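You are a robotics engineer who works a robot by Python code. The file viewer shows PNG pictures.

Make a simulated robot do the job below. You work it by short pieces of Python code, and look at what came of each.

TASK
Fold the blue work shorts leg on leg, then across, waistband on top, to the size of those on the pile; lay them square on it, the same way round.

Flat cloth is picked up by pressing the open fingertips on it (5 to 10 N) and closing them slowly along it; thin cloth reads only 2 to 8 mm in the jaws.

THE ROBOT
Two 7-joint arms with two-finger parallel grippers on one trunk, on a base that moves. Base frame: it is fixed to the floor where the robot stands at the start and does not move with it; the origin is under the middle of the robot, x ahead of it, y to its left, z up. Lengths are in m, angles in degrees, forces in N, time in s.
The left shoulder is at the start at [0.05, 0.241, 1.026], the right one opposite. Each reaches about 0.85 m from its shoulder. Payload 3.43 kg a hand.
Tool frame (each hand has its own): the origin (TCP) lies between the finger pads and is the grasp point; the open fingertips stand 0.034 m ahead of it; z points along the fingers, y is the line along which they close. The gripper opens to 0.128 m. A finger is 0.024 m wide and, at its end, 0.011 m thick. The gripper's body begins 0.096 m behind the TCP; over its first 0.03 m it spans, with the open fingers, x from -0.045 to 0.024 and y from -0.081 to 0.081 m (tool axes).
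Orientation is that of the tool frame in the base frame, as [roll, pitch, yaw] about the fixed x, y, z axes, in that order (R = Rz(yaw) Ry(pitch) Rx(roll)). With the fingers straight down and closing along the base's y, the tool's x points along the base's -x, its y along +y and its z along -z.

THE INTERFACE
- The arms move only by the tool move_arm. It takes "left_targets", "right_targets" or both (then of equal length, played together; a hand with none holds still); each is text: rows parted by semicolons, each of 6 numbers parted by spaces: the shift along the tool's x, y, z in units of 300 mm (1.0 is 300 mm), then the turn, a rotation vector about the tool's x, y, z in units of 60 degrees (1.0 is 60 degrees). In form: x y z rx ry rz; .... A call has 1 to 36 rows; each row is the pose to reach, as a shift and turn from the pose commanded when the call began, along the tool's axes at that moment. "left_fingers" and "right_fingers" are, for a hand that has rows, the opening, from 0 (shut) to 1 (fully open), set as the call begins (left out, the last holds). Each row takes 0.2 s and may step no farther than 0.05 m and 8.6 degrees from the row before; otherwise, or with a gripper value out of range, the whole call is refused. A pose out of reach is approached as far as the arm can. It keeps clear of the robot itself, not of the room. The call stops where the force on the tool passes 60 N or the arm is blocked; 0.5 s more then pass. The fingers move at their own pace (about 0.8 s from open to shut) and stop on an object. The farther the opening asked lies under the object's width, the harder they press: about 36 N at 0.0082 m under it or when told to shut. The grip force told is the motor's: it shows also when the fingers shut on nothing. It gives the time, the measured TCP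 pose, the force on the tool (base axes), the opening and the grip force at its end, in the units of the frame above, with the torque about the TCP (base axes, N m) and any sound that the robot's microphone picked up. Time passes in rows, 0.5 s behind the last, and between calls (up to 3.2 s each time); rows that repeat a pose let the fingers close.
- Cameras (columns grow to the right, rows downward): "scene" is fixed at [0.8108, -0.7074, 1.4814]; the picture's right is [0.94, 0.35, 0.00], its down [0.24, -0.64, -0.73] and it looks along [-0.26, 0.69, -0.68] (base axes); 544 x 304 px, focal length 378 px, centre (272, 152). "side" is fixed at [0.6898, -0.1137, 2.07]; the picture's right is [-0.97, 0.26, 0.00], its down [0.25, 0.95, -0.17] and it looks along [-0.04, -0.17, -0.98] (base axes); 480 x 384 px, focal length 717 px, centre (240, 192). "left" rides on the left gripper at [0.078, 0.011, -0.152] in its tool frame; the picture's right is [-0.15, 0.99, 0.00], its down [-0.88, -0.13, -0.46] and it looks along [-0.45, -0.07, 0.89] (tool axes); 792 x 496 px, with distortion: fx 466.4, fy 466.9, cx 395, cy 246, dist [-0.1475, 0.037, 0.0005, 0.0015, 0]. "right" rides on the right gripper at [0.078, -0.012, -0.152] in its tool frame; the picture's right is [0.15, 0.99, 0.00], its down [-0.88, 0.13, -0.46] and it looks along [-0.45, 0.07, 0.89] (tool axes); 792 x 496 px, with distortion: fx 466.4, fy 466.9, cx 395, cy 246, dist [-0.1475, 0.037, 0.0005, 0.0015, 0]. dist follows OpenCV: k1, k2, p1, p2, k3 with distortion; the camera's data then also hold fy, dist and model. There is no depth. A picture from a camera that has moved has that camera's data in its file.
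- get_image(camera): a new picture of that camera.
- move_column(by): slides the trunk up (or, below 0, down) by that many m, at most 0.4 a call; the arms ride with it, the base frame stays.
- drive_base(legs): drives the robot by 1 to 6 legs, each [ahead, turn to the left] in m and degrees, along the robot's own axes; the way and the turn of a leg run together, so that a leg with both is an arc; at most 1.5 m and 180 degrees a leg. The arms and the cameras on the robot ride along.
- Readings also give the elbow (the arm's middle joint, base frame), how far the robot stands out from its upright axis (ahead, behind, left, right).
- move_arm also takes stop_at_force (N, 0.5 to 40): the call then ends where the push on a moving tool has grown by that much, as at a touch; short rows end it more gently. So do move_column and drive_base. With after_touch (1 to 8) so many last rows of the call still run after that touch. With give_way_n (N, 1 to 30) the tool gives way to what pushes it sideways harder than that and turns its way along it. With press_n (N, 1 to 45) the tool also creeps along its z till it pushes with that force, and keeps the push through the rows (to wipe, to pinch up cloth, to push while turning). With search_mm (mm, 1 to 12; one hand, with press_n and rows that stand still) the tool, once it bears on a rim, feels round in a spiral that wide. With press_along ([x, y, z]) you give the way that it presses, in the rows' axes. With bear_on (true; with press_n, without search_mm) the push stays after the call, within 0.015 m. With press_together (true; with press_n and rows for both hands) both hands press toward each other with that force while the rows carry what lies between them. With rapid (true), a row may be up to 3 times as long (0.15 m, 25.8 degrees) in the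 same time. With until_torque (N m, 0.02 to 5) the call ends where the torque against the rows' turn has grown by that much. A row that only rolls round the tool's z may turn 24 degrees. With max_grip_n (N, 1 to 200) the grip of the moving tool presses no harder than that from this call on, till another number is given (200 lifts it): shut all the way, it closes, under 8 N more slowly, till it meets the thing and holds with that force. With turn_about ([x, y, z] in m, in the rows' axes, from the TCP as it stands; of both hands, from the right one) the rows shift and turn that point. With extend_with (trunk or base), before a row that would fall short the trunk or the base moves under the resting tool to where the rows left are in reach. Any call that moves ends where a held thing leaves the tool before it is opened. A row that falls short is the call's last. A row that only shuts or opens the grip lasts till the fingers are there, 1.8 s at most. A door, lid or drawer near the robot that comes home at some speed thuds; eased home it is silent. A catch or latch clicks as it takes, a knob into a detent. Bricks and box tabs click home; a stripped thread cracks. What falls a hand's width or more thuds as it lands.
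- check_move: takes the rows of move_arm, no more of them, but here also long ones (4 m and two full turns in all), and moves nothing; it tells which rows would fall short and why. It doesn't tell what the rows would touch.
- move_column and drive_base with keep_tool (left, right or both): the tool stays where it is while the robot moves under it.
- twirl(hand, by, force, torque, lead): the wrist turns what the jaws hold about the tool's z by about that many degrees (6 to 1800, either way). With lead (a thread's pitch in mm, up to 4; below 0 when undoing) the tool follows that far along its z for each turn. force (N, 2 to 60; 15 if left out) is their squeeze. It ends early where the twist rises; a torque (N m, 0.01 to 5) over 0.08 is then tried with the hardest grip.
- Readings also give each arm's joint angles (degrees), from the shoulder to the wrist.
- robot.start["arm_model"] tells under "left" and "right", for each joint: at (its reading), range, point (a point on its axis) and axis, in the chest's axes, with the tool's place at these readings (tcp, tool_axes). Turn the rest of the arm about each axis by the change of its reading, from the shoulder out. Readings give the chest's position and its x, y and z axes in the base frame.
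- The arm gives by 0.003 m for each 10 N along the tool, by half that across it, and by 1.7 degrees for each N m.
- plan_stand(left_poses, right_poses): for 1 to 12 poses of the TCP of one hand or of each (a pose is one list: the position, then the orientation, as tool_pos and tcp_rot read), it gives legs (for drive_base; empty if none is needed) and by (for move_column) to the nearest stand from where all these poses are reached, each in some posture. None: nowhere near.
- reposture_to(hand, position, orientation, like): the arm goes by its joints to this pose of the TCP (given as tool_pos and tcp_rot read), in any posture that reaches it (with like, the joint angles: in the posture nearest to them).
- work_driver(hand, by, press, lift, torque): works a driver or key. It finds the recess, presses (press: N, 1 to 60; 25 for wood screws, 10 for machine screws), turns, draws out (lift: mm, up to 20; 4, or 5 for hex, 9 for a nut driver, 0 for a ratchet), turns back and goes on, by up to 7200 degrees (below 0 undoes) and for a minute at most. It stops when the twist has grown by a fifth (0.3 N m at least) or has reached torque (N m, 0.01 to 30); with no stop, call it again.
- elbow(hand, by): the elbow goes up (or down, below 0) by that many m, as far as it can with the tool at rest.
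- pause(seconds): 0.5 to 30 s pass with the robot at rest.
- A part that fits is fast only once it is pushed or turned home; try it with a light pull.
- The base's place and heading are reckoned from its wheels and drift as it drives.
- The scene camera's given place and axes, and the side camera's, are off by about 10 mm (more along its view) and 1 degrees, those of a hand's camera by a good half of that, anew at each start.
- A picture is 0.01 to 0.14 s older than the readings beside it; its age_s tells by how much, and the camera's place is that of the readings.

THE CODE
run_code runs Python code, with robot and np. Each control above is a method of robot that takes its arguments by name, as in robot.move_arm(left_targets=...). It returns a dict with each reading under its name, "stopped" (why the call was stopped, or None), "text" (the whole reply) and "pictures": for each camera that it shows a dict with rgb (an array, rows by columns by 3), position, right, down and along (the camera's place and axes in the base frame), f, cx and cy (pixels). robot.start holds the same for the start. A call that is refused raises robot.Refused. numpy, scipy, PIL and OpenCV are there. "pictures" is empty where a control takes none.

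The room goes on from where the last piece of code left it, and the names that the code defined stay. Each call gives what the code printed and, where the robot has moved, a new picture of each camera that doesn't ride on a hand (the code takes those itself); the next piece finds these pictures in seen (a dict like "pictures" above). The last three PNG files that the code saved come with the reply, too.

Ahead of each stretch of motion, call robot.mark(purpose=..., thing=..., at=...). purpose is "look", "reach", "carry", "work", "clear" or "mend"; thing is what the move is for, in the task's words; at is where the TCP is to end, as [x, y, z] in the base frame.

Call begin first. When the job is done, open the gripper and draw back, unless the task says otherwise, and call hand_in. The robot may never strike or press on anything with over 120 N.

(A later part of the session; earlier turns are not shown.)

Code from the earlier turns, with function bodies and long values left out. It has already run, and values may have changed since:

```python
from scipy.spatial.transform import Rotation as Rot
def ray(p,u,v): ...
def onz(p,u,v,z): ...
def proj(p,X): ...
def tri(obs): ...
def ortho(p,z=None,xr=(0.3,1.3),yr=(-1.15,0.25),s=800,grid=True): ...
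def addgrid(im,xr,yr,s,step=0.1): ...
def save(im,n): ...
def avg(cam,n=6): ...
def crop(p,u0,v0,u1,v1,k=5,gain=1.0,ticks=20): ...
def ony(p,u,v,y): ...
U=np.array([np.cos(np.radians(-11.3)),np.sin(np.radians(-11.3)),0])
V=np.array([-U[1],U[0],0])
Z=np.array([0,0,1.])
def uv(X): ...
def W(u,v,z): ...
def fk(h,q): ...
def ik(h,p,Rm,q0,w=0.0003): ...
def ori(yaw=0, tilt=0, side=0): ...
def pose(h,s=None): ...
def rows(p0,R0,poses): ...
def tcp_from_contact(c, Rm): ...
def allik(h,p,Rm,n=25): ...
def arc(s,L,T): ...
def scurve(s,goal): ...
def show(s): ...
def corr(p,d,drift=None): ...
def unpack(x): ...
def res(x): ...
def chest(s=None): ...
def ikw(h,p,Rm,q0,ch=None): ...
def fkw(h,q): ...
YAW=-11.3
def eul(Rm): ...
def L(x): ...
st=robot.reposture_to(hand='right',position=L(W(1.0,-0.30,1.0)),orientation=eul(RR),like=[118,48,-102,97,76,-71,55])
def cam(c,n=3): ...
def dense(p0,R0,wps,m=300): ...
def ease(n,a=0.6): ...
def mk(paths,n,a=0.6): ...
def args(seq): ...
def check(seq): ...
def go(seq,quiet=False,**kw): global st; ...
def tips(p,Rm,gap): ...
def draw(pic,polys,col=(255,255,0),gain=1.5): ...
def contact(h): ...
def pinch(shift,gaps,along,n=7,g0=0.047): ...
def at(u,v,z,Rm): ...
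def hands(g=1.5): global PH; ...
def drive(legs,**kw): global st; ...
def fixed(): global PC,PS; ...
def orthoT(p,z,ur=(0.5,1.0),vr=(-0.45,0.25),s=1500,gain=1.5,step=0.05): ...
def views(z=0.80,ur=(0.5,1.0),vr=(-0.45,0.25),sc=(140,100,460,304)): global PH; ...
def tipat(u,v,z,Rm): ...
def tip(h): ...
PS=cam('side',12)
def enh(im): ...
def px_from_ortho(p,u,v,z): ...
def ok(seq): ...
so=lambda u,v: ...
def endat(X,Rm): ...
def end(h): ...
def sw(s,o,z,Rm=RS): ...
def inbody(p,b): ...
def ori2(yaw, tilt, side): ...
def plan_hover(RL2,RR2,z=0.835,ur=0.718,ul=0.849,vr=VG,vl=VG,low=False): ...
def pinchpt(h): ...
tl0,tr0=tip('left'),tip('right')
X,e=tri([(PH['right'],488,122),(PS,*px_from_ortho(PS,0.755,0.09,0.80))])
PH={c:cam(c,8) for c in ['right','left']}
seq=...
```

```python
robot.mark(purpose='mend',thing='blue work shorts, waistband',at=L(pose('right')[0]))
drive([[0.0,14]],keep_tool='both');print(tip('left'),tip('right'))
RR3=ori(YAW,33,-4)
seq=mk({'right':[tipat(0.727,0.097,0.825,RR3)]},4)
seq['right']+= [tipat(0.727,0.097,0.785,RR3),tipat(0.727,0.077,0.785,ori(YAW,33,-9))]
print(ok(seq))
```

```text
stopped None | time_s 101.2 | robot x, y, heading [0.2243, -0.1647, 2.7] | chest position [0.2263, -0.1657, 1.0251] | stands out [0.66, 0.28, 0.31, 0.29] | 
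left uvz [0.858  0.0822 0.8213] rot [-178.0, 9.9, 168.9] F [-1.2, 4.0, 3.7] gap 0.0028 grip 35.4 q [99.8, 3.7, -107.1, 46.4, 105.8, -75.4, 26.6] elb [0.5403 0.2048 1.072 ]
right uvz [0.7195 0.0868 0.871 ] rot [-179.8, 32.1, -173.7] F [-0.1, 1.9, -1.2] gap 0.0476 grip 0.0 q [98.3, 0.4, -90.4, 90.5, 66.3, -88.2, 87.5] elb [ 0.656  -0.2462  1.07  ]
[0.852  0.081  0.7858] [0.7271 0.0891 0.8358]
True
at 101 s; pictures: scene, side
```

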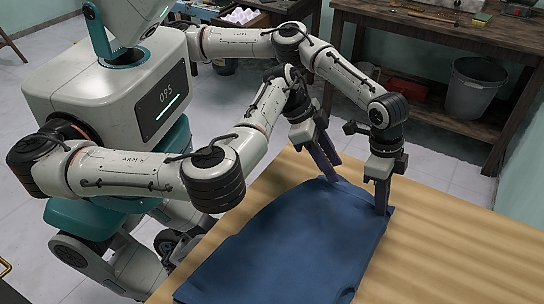

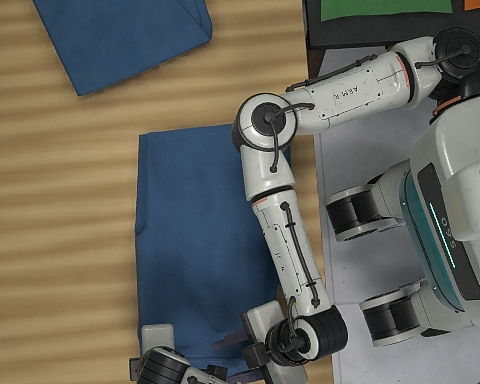

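```python
views()
save(crop(PH['right'],320,0,560,260,4,1.9),'b.png')
```

```text
at 101 s; pictures: a.png, c.png, b.png
```

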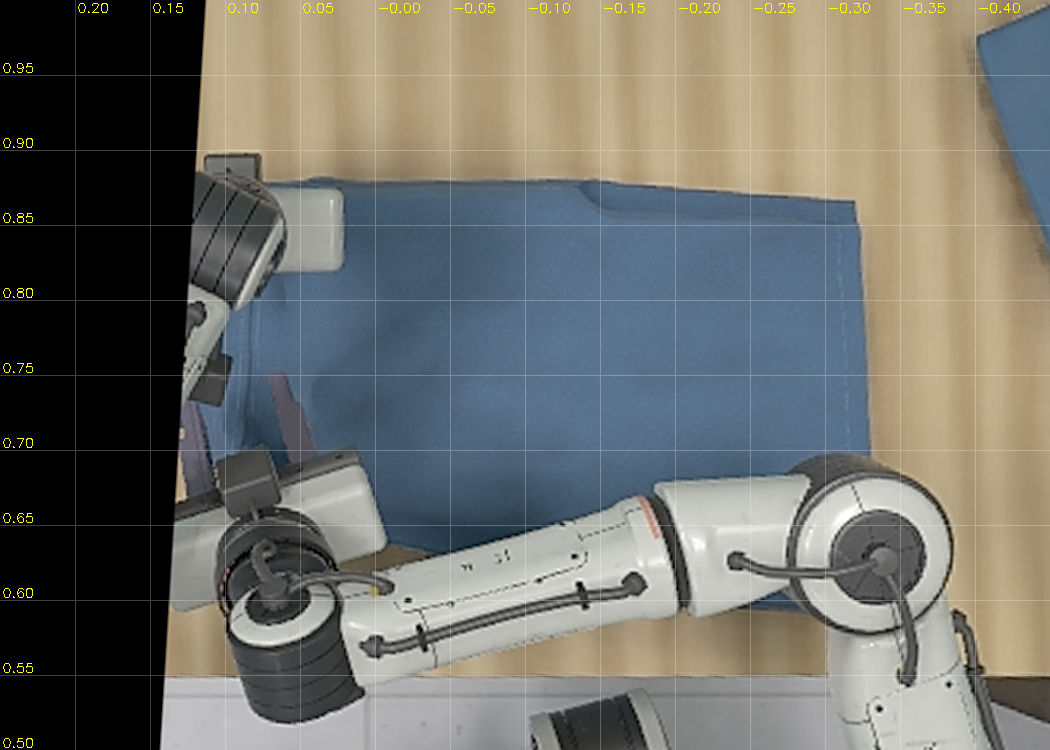

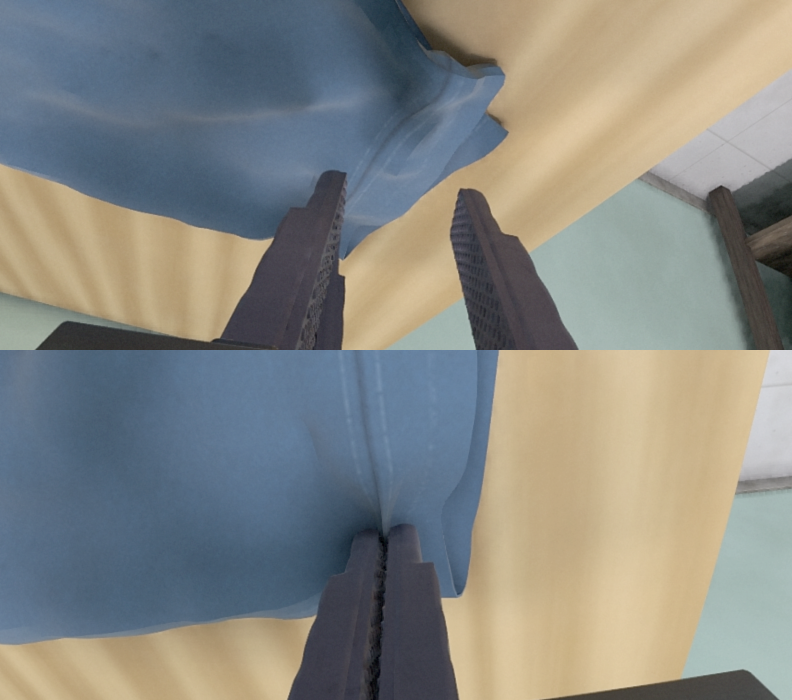

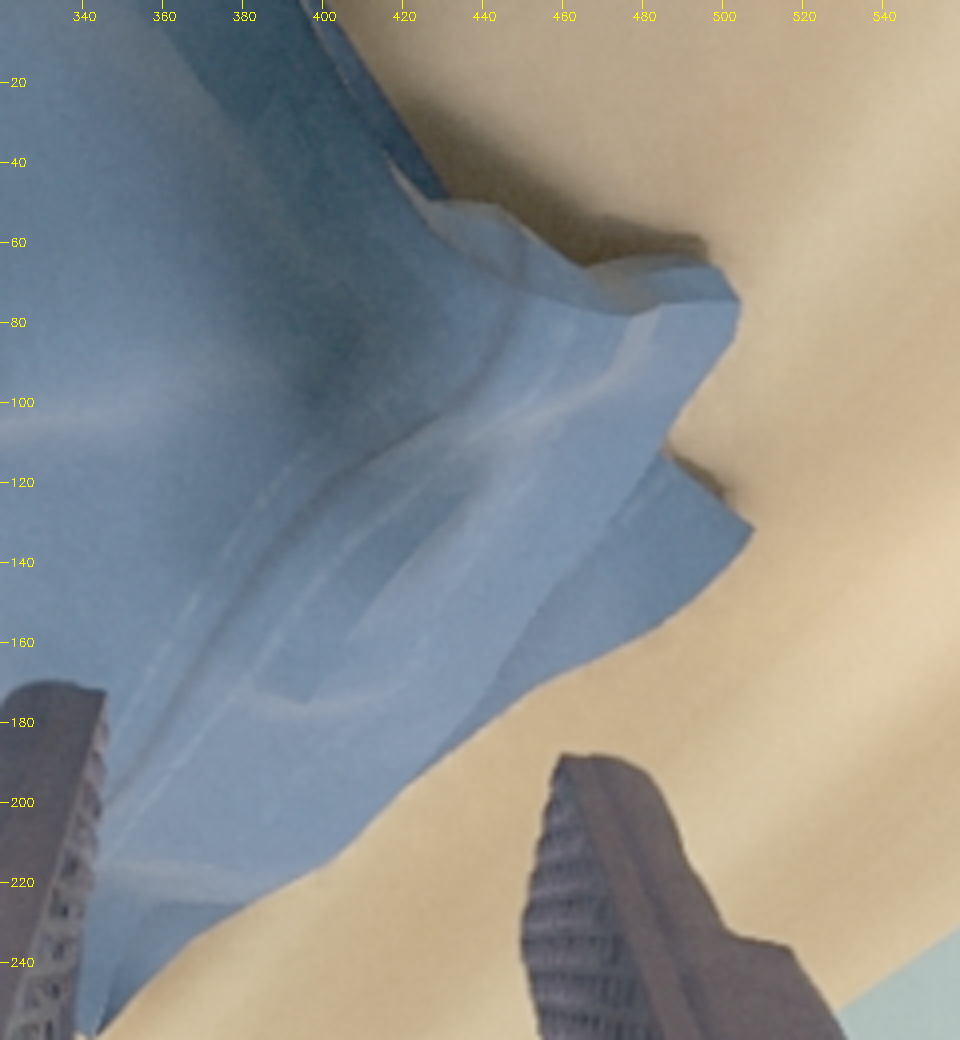

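```python
for px in ((507,131),(485,112),(483,157),(450,172),(463,140)): print(px,uv(onz(PH['right'],*px,0.785)))
cn_=uv(onz(PH['right'],507,131,0.785))
def padat(X,Rm,gap,sx=0.012,sy=-1): return (np.array(X)-Rm@np.array([sx,sy*gap/2,0.034]),Rm)
def pad(h,gap,sx=0.012,sy=-1):
    p,Rm=pose(h);return p+Rm@np.array([sx,sy*gap/2,0.034])
G=0.048;uo=cn_[0]+0.014;vo=cn_[1]-0.0035-0.013   # outer pad face
Xi=W(uo,vo-G,0);RR3=ori(YAW,33,-3.5)
seq=mk({'right':[padat(Xi+0.835*Z,RR3,G),padat(Xi+0.812*Z,RR3,G)]},5)
if ok(seq):
    robot.mark(purpose='reach',thing='blue work shorts, waistband',at=L(seq['right'][-1][0]-0.026*Z))
    go(seq,quiet=True);print(st['stopped'])
    PH['right']=cam('right',4)
    save(draw(PH['right'],tips(padat(Xi+0.786*Z,RR3,G)[0],RR3,G)+tips(*pose('right'),G)),'a.png')
```

```text
(507, 131) [0.7181 0.1395 0.785 ]
(485, 112) [0.7129 0.1228 0.785 ]
(483, 157) [0.7408 0.1399 0.785 ]
(450, 172) [0.7609 0.1307 0.785 ]
(463, 140) [0.7351 0.1236 0.785 ]
None
at 103 s; pictures: scene, side, a.png
```

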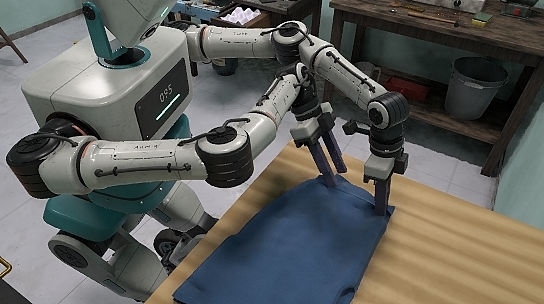

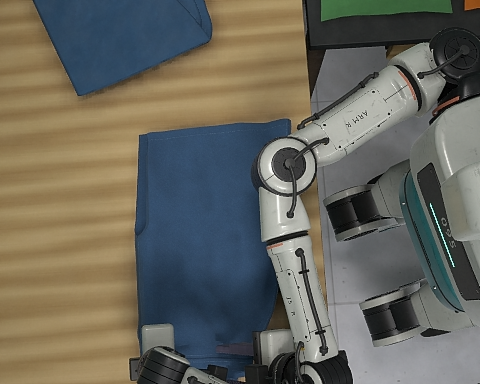

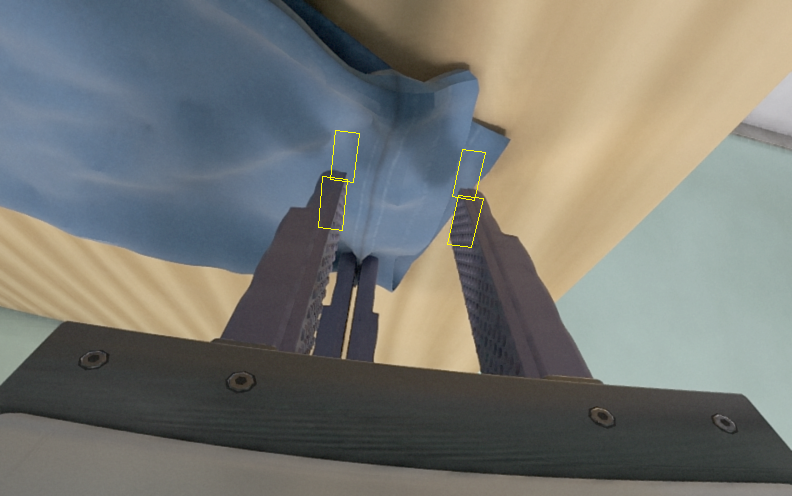

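```python
Xi=Xi+0.004*V+0.001*U
al=[np.sin(np.radians(33)),0.05,np.cos(np.radians(33))]
al=list(RR3.T@(-Z))
seq={'right':[padat(Xi+0.80*Z,RR3,G)]+[padat(Xi+0.794*Z,RR3,G)]*6}
go(seq,press_n=8,press_along=L(al));X0=pad('right',G);print(uv(X0))
PH['right']=cam('right',3);im0=draw(PH['right'],[])[:330]
if not st['stopped'] and X0[2]<0.789:
    robot.mark(purpose='work',thing='blue work shorts, waistband',at=L(pose('right')[0]-0.02*V))
    Rn=pose('right')[1];seq={'right':[]}
    for g,ph in ((0.042,0.3),(0.033,1.0),(0.024,2.0),(0.015,3.5),(0.009,5),(0.007,5.5),(0.007,5.5),(0.007,5.5)):
        Rm=Rot.from_rotvec(-U*np.radians(ph)).as_matrix()@Rn
        seq['right'].append(padat(X0,Rm,g))
    go(seq,press_n=8,press_along=L(al),right_fingers=0,max_grip_n=32);print(tip('right'))
views()
save(np.vstack([im0,draw(PH['right'],[])[:330]]),'c.png')
```

```text
stopped None | time_s 104.9 | robot x, y, heading [0.2243, -0.1647, 2.7] | chest position [0.226, -0.1661, 1.0251] | stands out [0.66, 0.28, 0.31, 0.3] | 
left uvz [0.8575 0.0821 0.8224] rot [-178.2, 10.0, 168.9] F [0.5, 2.2, -0.1] gap 0.0028 grip 35.9 q [100.0, 3.8, -107.1, 46.7, 105.7, -75.4, 26.8] elb [0.5401 0.2058 1.073 ]
right uvz [0.7252 0.1049 0.8184] rot [-176.3, 33.4, 170.8] F [2.8, -0.3, 8.6] gap 0.0474 grip 0.1 q [93.1, -12.5, -95.5, 74.0, 62.3, -94.0, 99.8] elb [ 0.6309 -0.1819  1.039 ]
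["right joints allow a turn about the tool's z of: [90.0, -270.0]"]
[0.734  0.0791 0.7848]
stopped None | time_s 106.8 | robot x, y, heading [0.2243, -0.1647, 2.7] | chest position [0.226, -0.1658, 1.0251] | stands out [0.66, 0.28, 0.31, 0.3] | 
left uvz [0.8573 0.0822 0.8225] rot [-178.1, 10.0, 168.9] F [0.1, 1.6, -0.4] gap 0.0028 grip 36.0 q [100.0, 3.8, -107.1, 46.7, 105.8, -75.5, 26.8] elb [0.5401 0.2058 1.073 ]
right uvz [0.7251 0.0895 0.8186] rot [-169.7, 32.9, 174.7] F [1.7, 4.5, 8.2] gap 0.0142 grip 31.1 q [93.6, -13.0, -96.3, 73.1, 63.9, -97.6, 96.6] elb [ 0.6283 -0.1794  1.042 ]
["right joints allow a turn about the tool's z of: [80.0, -270.0]"]
[0.7338 0.0843 0.784 ]
at 107 s; pictures: scene, side, a.png, b.png, c.png
```

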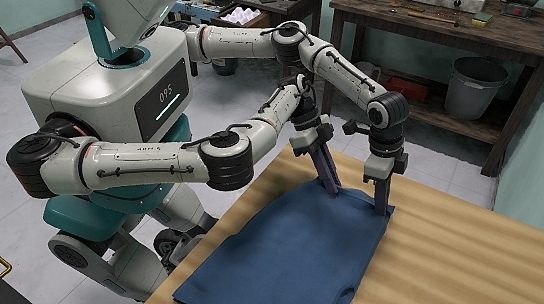

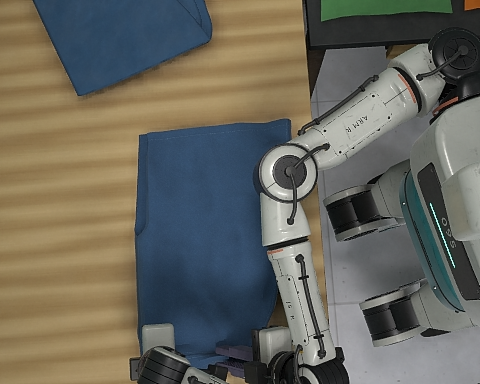

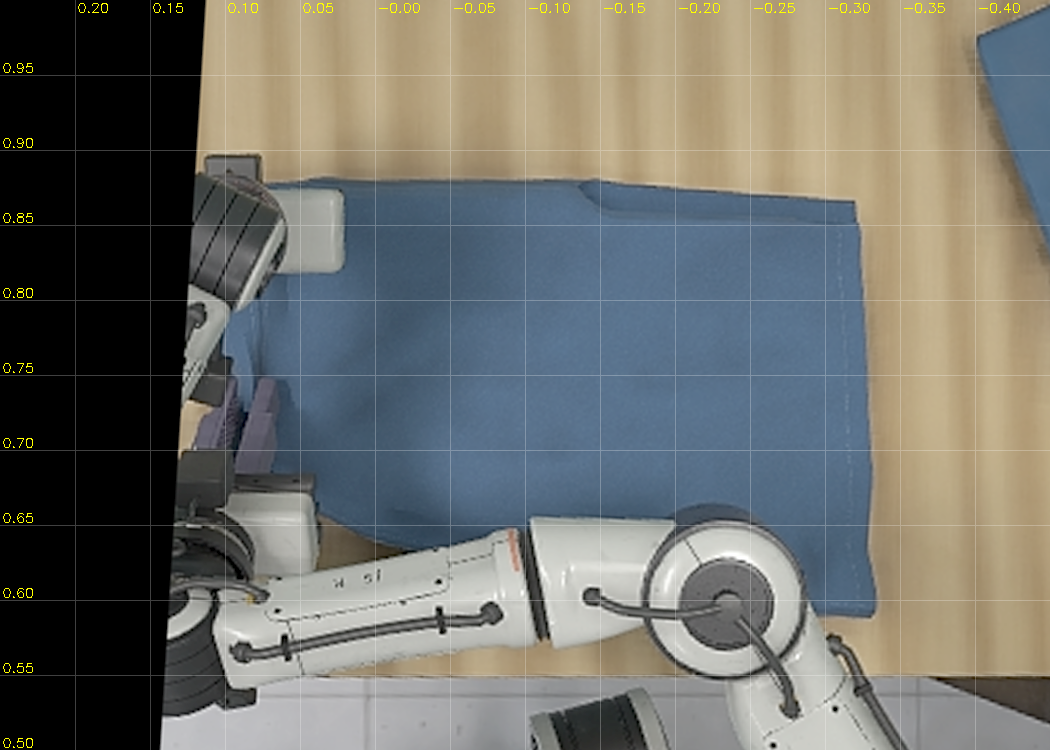

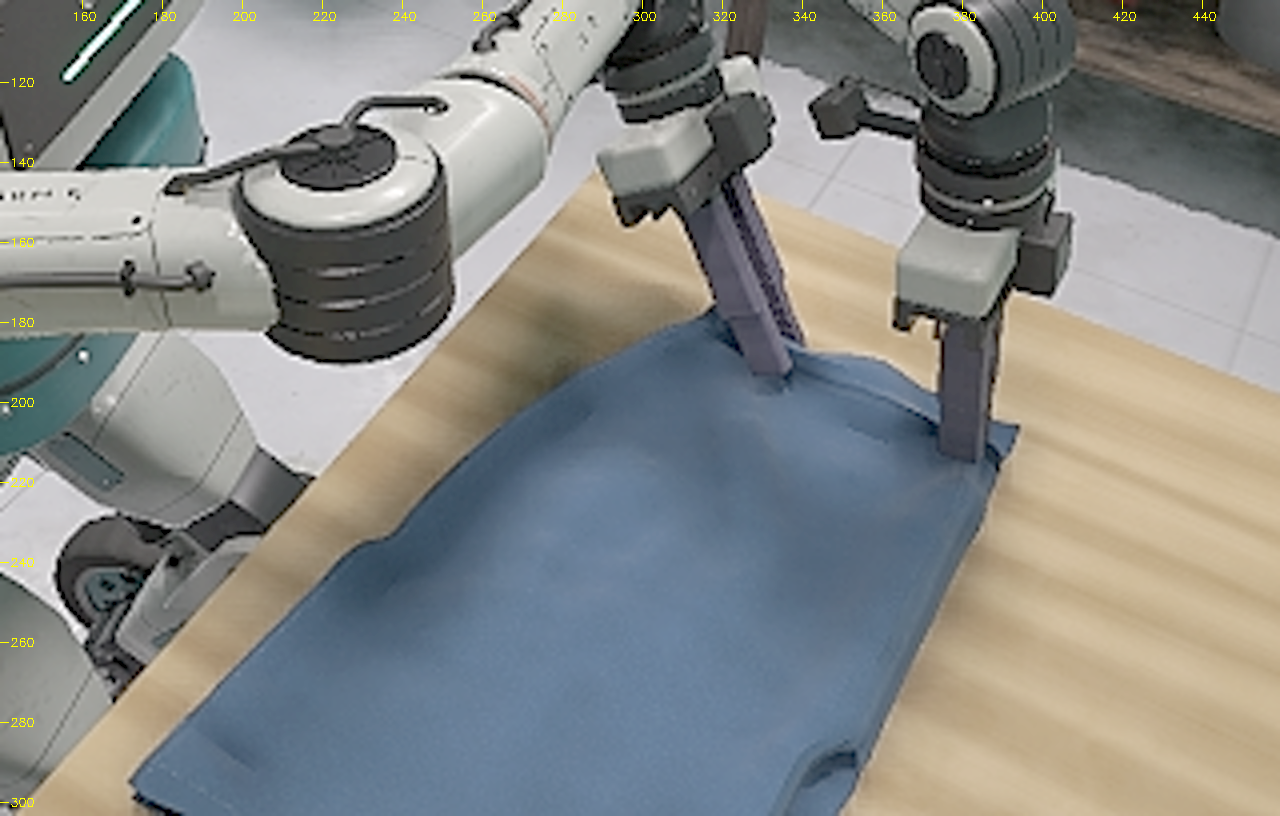

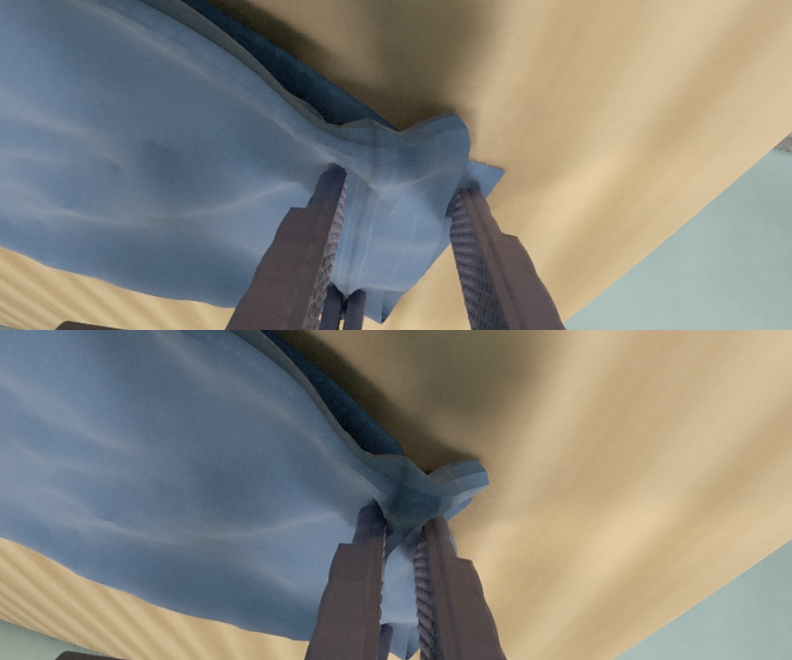

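```python
tl0,tr0=tip('left'),tip('right');print(tl0,tr0)
seq={'left':[],'right':[]}
for s in ease(9,0.7):
    th=np.radians(48)*s
    dv=-0.21*(1-np.cos(th))-0.002*s;dz=0.195*np.sin(th)
    seq['left'].append(tipat(tl0[0]+0.002*s,tl0[1]+dv,tl0[2]+dz,ori(YAW,10+2*s,-2+2*s)))
    seq['right'].append(tipat(tr0[0]-0.002*s,tr0[1]+dv,tr0[2]+dz,ori(YAW,33+2*s,-9+6*s)))
if ok(seq):
    robot.mark(purpose='work',thing='blue work shorts, fold across',at=L(seq['right'][-1][0]))
    go(seq);print(tip('left'),tip('right'));views()
```

```text
[0.8514 0.081  0.787 ] [0.7338 0.0843 0.784 ]
stopped None | time_s 109.7 | robot x, y, heading [0.2243, -0.1647, 2.7] | chest position [0.2267, -0.1658, 1.026] | stands out [0.64, 0.28, 0.3, 0.3] | 
left uvz [0.858  0.0096 0.967 ] rot [-179.9, 12.0, 168.5] F [-1.7, 2.9, -3.0] gap 0.0028 grip 35.8 q [107.5, -11.8, -86.6, 26.9, 93.0, -94.2, 24.9] elb [0.5403 0.1182 1.117 ]
right uvz [0.723  0.0138 0.9593] rot [-175.5, 34.5, 171.1] F [1.6, 3.1, -2.2] gap 0.0128 grip 26.8 q [113.1, 3.9, -90.9, 93.1, 79.8, -100.2, 99.4] elb [ 0.6403 -0.2698  1.148 ]
["left joints allow a turn about the tool's z of: [190.0, 0.0]", "right joints allow a turn about the tool's z of: [40.0, -160.0]"]
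[0.8533 0.0096 0.9312] [0.7324 0.0116 0.9246]
at 110 s; pictures: scene, side, a.png, b.png, c.png
```

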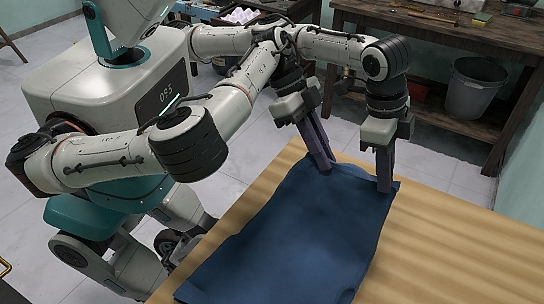

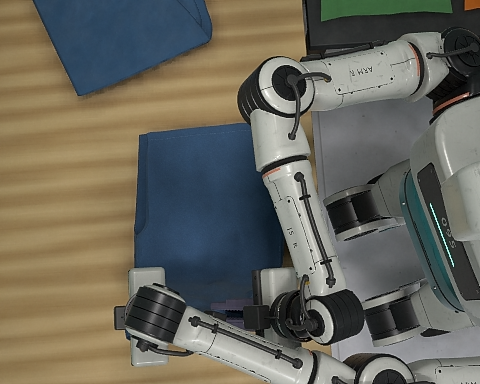

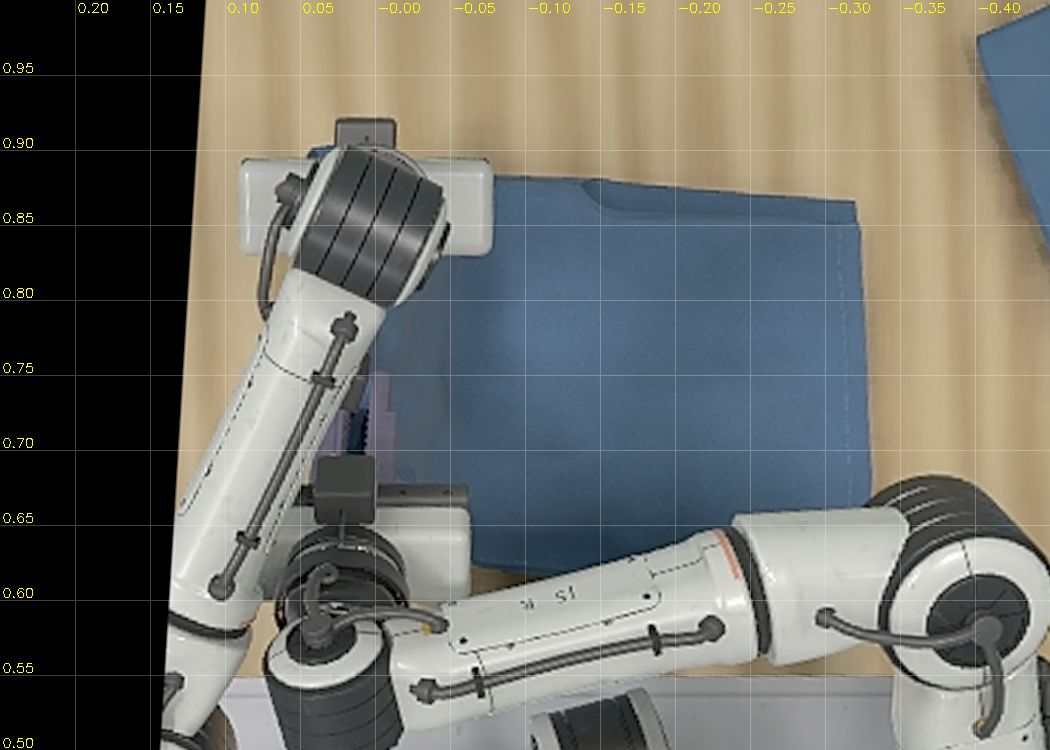

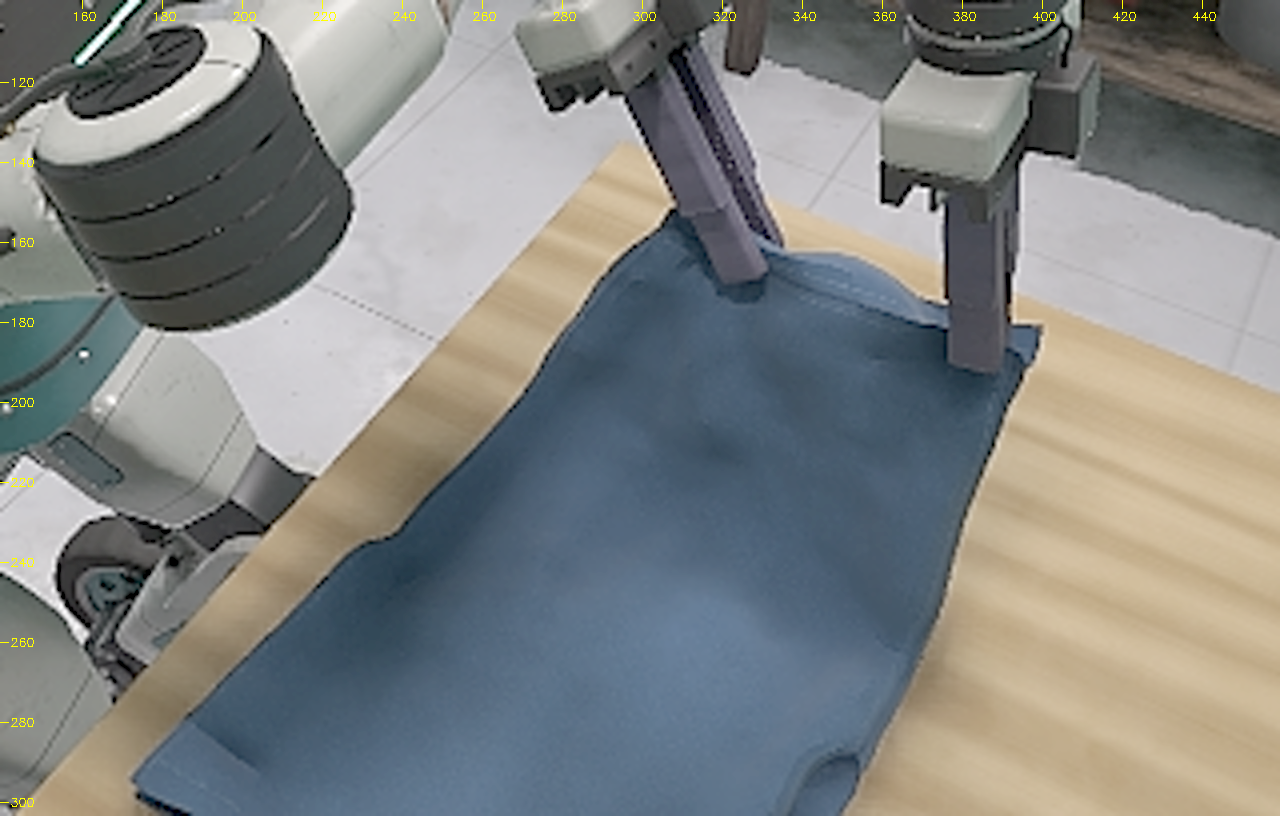

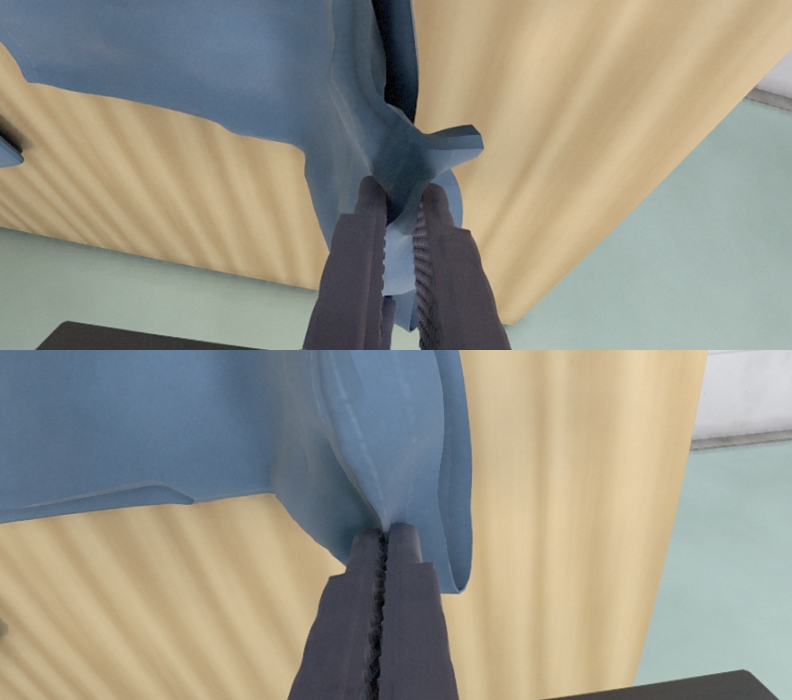

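```python
robot.mark(purpose='work',thing='blue work shorts, fold across',at=L(W(0.735,-0.2,0.96)))
drive([[0.0,-25]]);print(tip('left'),tip('right'));views()
```

```text
stopped None | time_s 111.8 | robot x, y, heading [0.2249, -0.1696, -21.1] | chest position [0.2268, -0.1658, 1.0259] | stands out [0.64, 0.28, 0.3, 0.3] | 
left uvz [ 0.8569 -0.2514  0.9674] rot [180.0, 12.0, 144.2] F [-0.8, 1.4, -2.3] gap 0.0026 grip 36.0 q [107.5, -12.0, -86.5, 26.6, 92.9, -94.3, 24.8] elb [ 0.6121 -0.0215  1.117 ]
right uvz [ 0.7355 -0.1916  0.9591] rot [-175.9, 34.7, 146.1] F [3.3, 0.8, -1.6] gap 0.0068 grip 32.3 q [113.0, 4.0, -90.8, 93.3, 79.6, -100.2, 100.0] elb [ 0.543  -0.4157  1.147 ]
[ 0.8526 -0.2494  0.9316] [ 0.7433 -0.1975  0.9244]
at 112 s; pictures: scene, side, a.png, b.png, c.png
```

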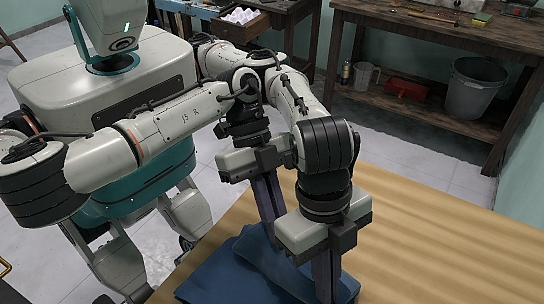

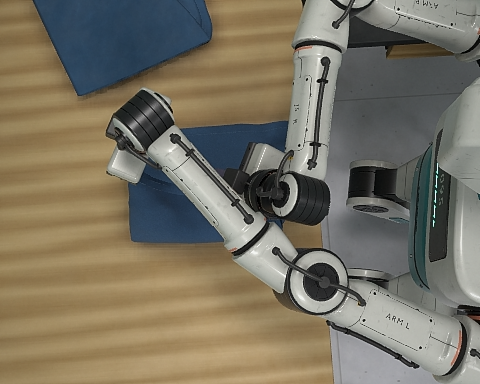

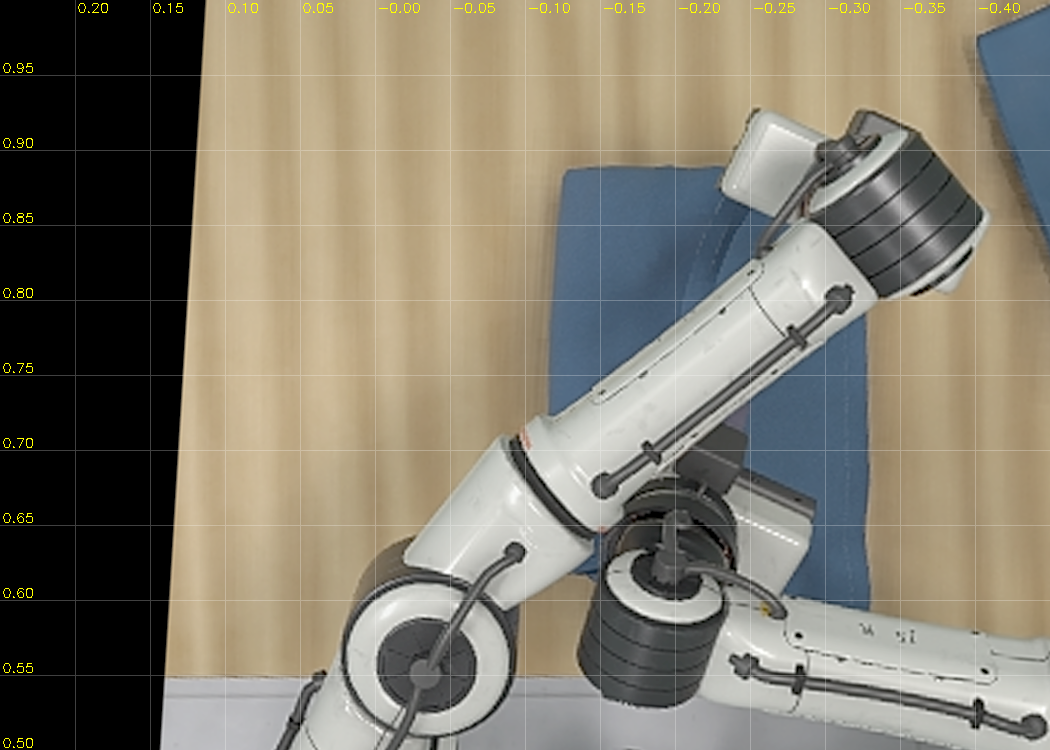

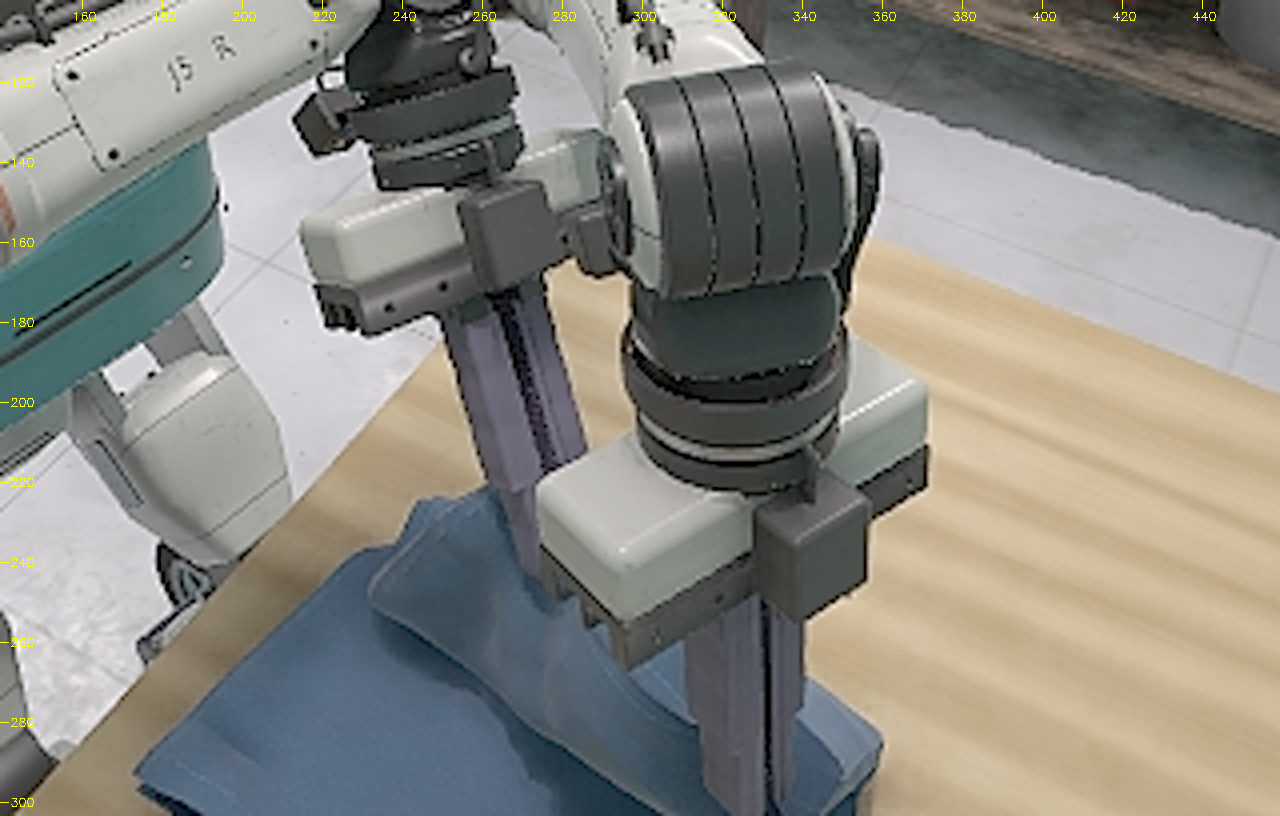

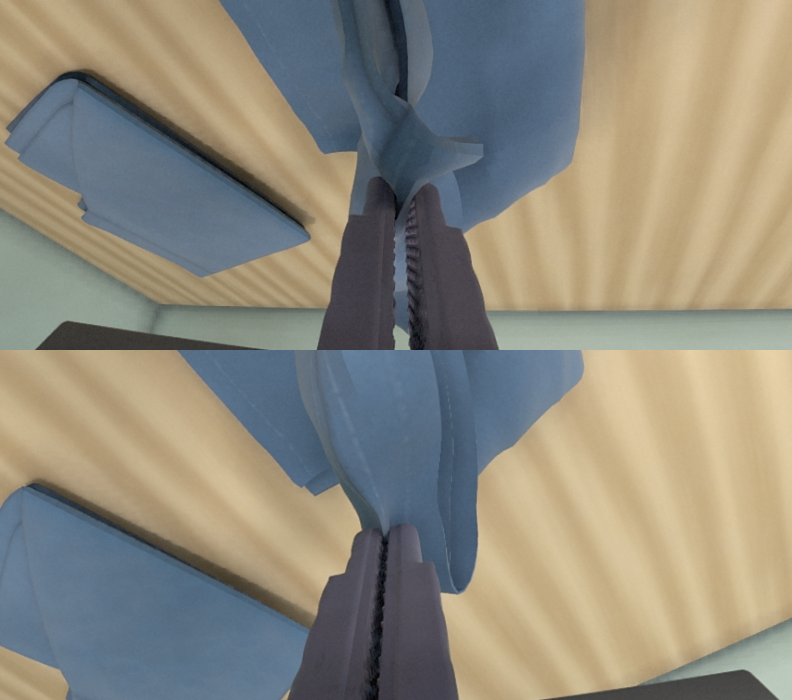

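```python
PH={c:cam(c,10) for c in ['right','left']}
save(crop(PH['right'],290,0,620,280,4,1.9),'a.png');save(crop(PH['left'],260,0,600,280,3,1.9),'b.png');save(crop(PS,110,110,320,260,5,1.8,10),'c.png')
```

```text
at 112 s; pictures: a.png, b.png, c.png
```

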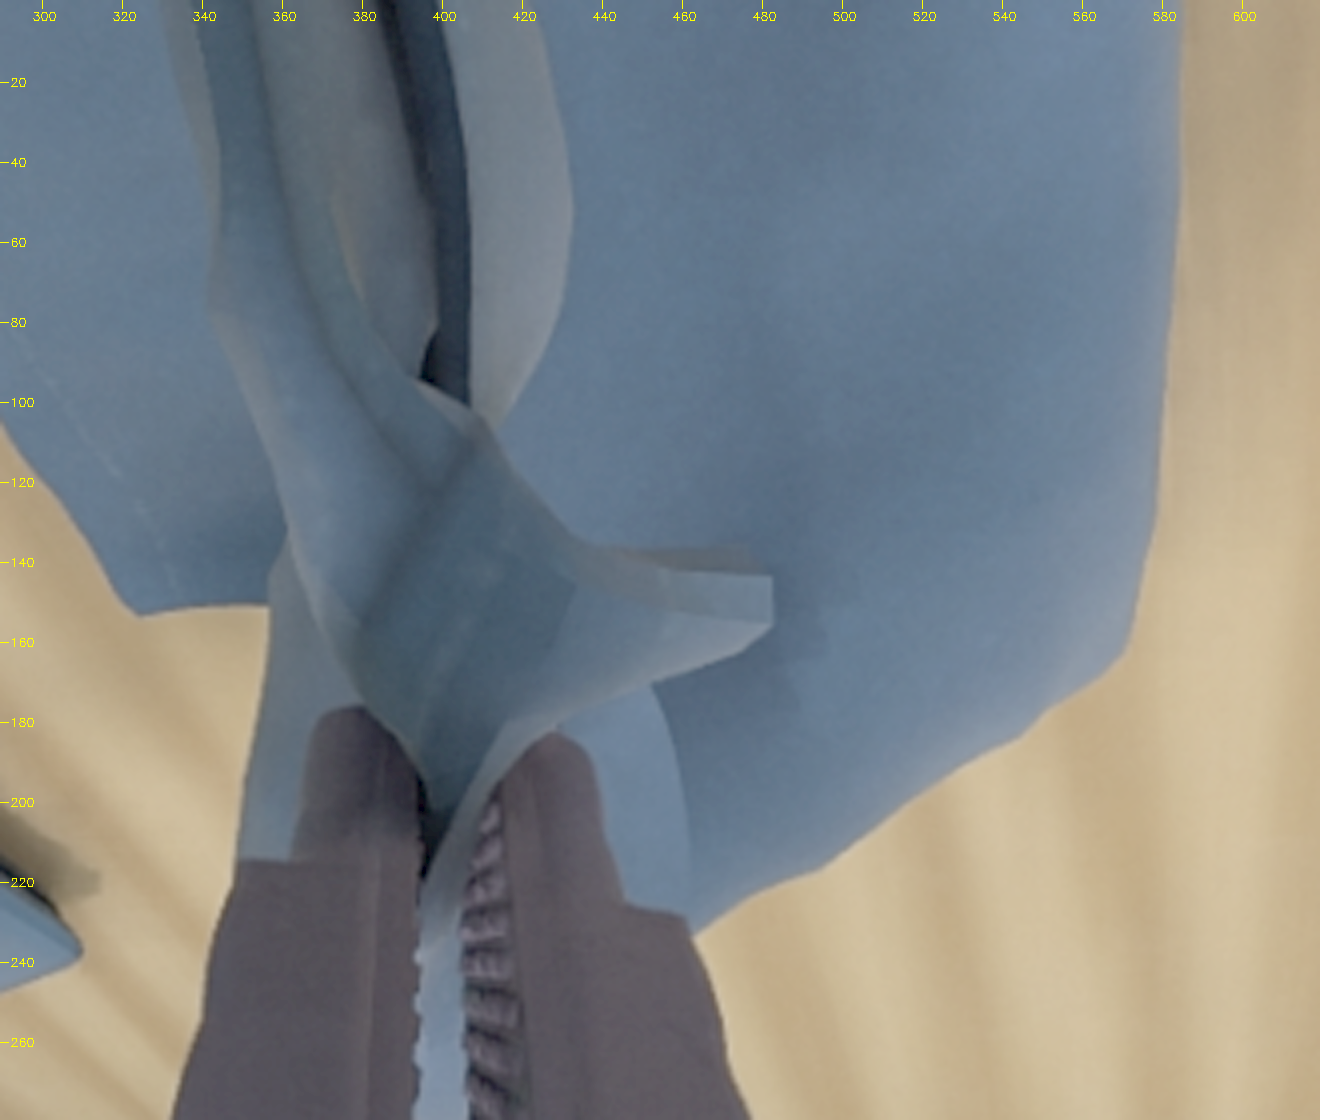

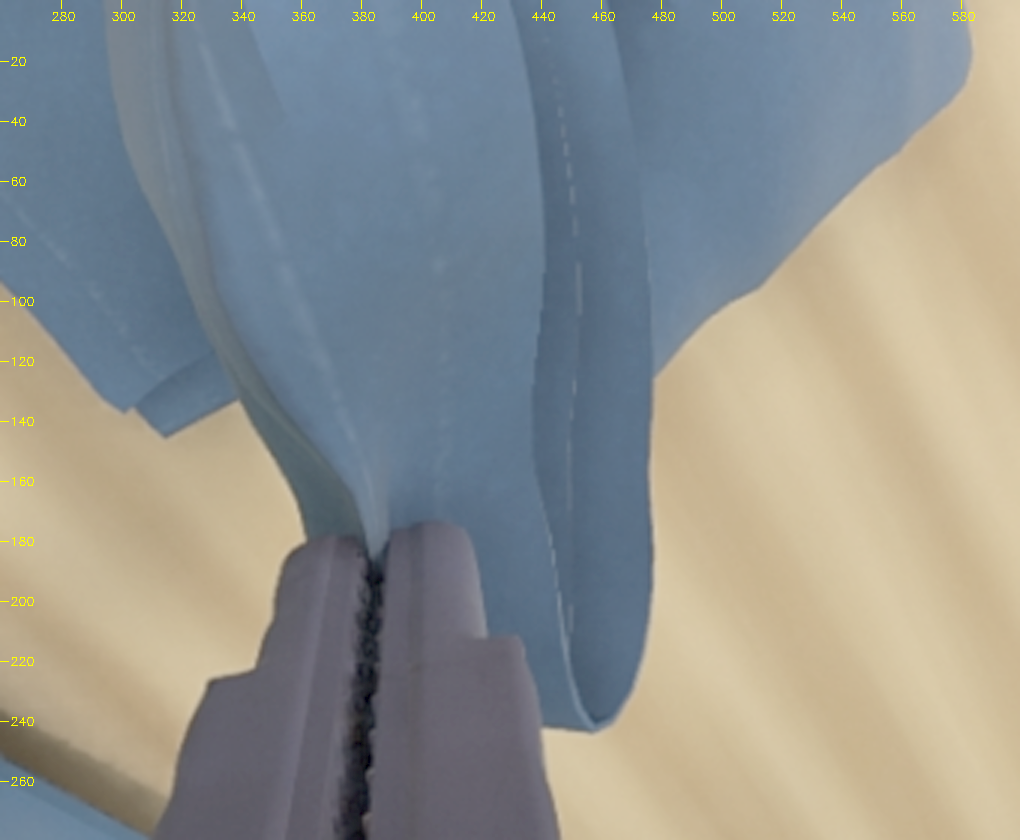

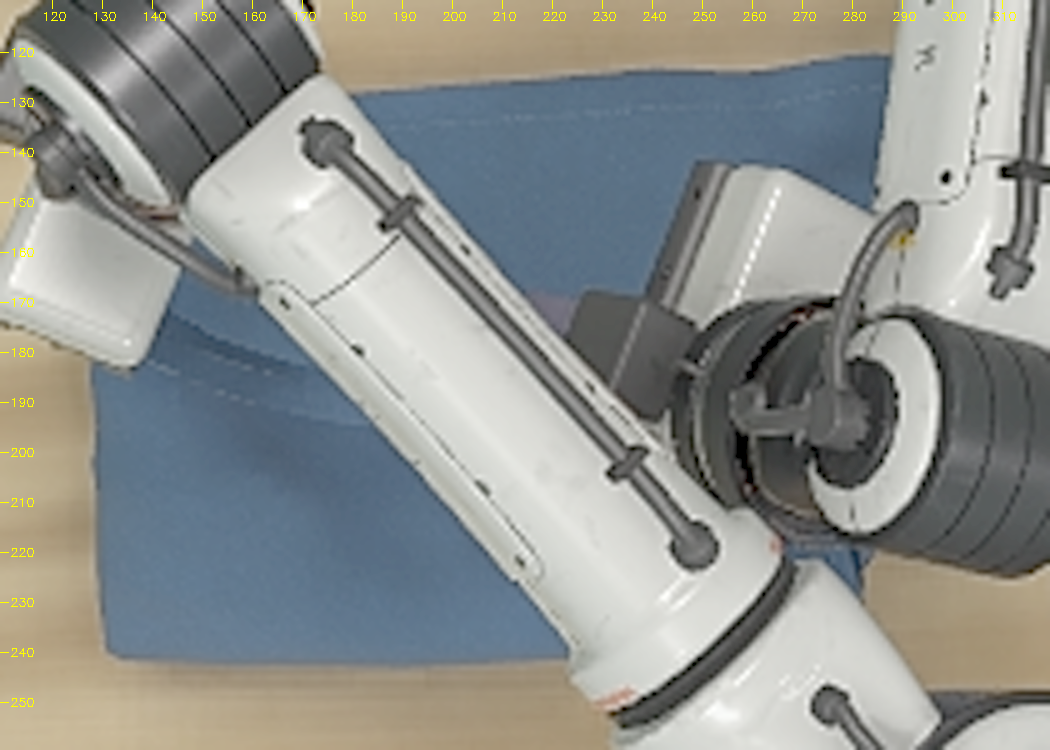

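```python
seq=mk({'left':[tipat(0.857,-0.275,0.895,ori(YAW-12,17,-4)),tipat(0.859,-0.311,0.825,ori(YAW-2,20,-8))],
        'right':[tipat(0.738,-0.268,0.892,ori(YAW-10,39,-3)),tipat(0.737,-0.314,0.822,ori(YAW,42,-4))]},11,0.6)
if ok(seq):
    robot.mark(purpose='work',thing='blue work shorts, fold across',at=L(seq['right'][-1][0]))
    go(seq);print(tip('left'),tip('right'));views(vr=(-0.55,0.1))
```

```text
stopped None | time_s 114.8 | robot x, y, heading [0.2249, -0.1696, -21.1] | chest position [0.2268, -0.1658, 1.0264] | stands out [0.65, 0.28, 0.3, 0.48] | 
left uvz [ 0.8566 -0.3074  0.8603] rot [-171.3, 19.7, 169.2] F [-2.6, 1.6, 0.2] gap 0.0028 grip 36.2 q [96.6, -9.3, -90.8, 44.8, 81.8, -77.0, 64.5] elb [ 0.6303 -0.0107  1.061 ]
right uvz [ 0.724  -0.3117  0.8543] rot [-174.4, 41.9, 172.3] F [4.7, 1.3, -2.6] gap 0.0066 grip 32.3 q [101.7, 38.3, -101.8, 126.3, 52.0, -77.5, 83.5] elb [ 0.4774 -0.5827  1.074 ]
["left joints allow a turn about the tool's z of: [230.0, -110.0]", "right joints allow a turn about the tool's z of: [170.0, -280.0]"]
[ 0.8567 -0.3125  0.8246] [ 0.7379 -0.3141  0.8211]
at 115 s; pictures: scene, side, a.png, b.png, c.png
```

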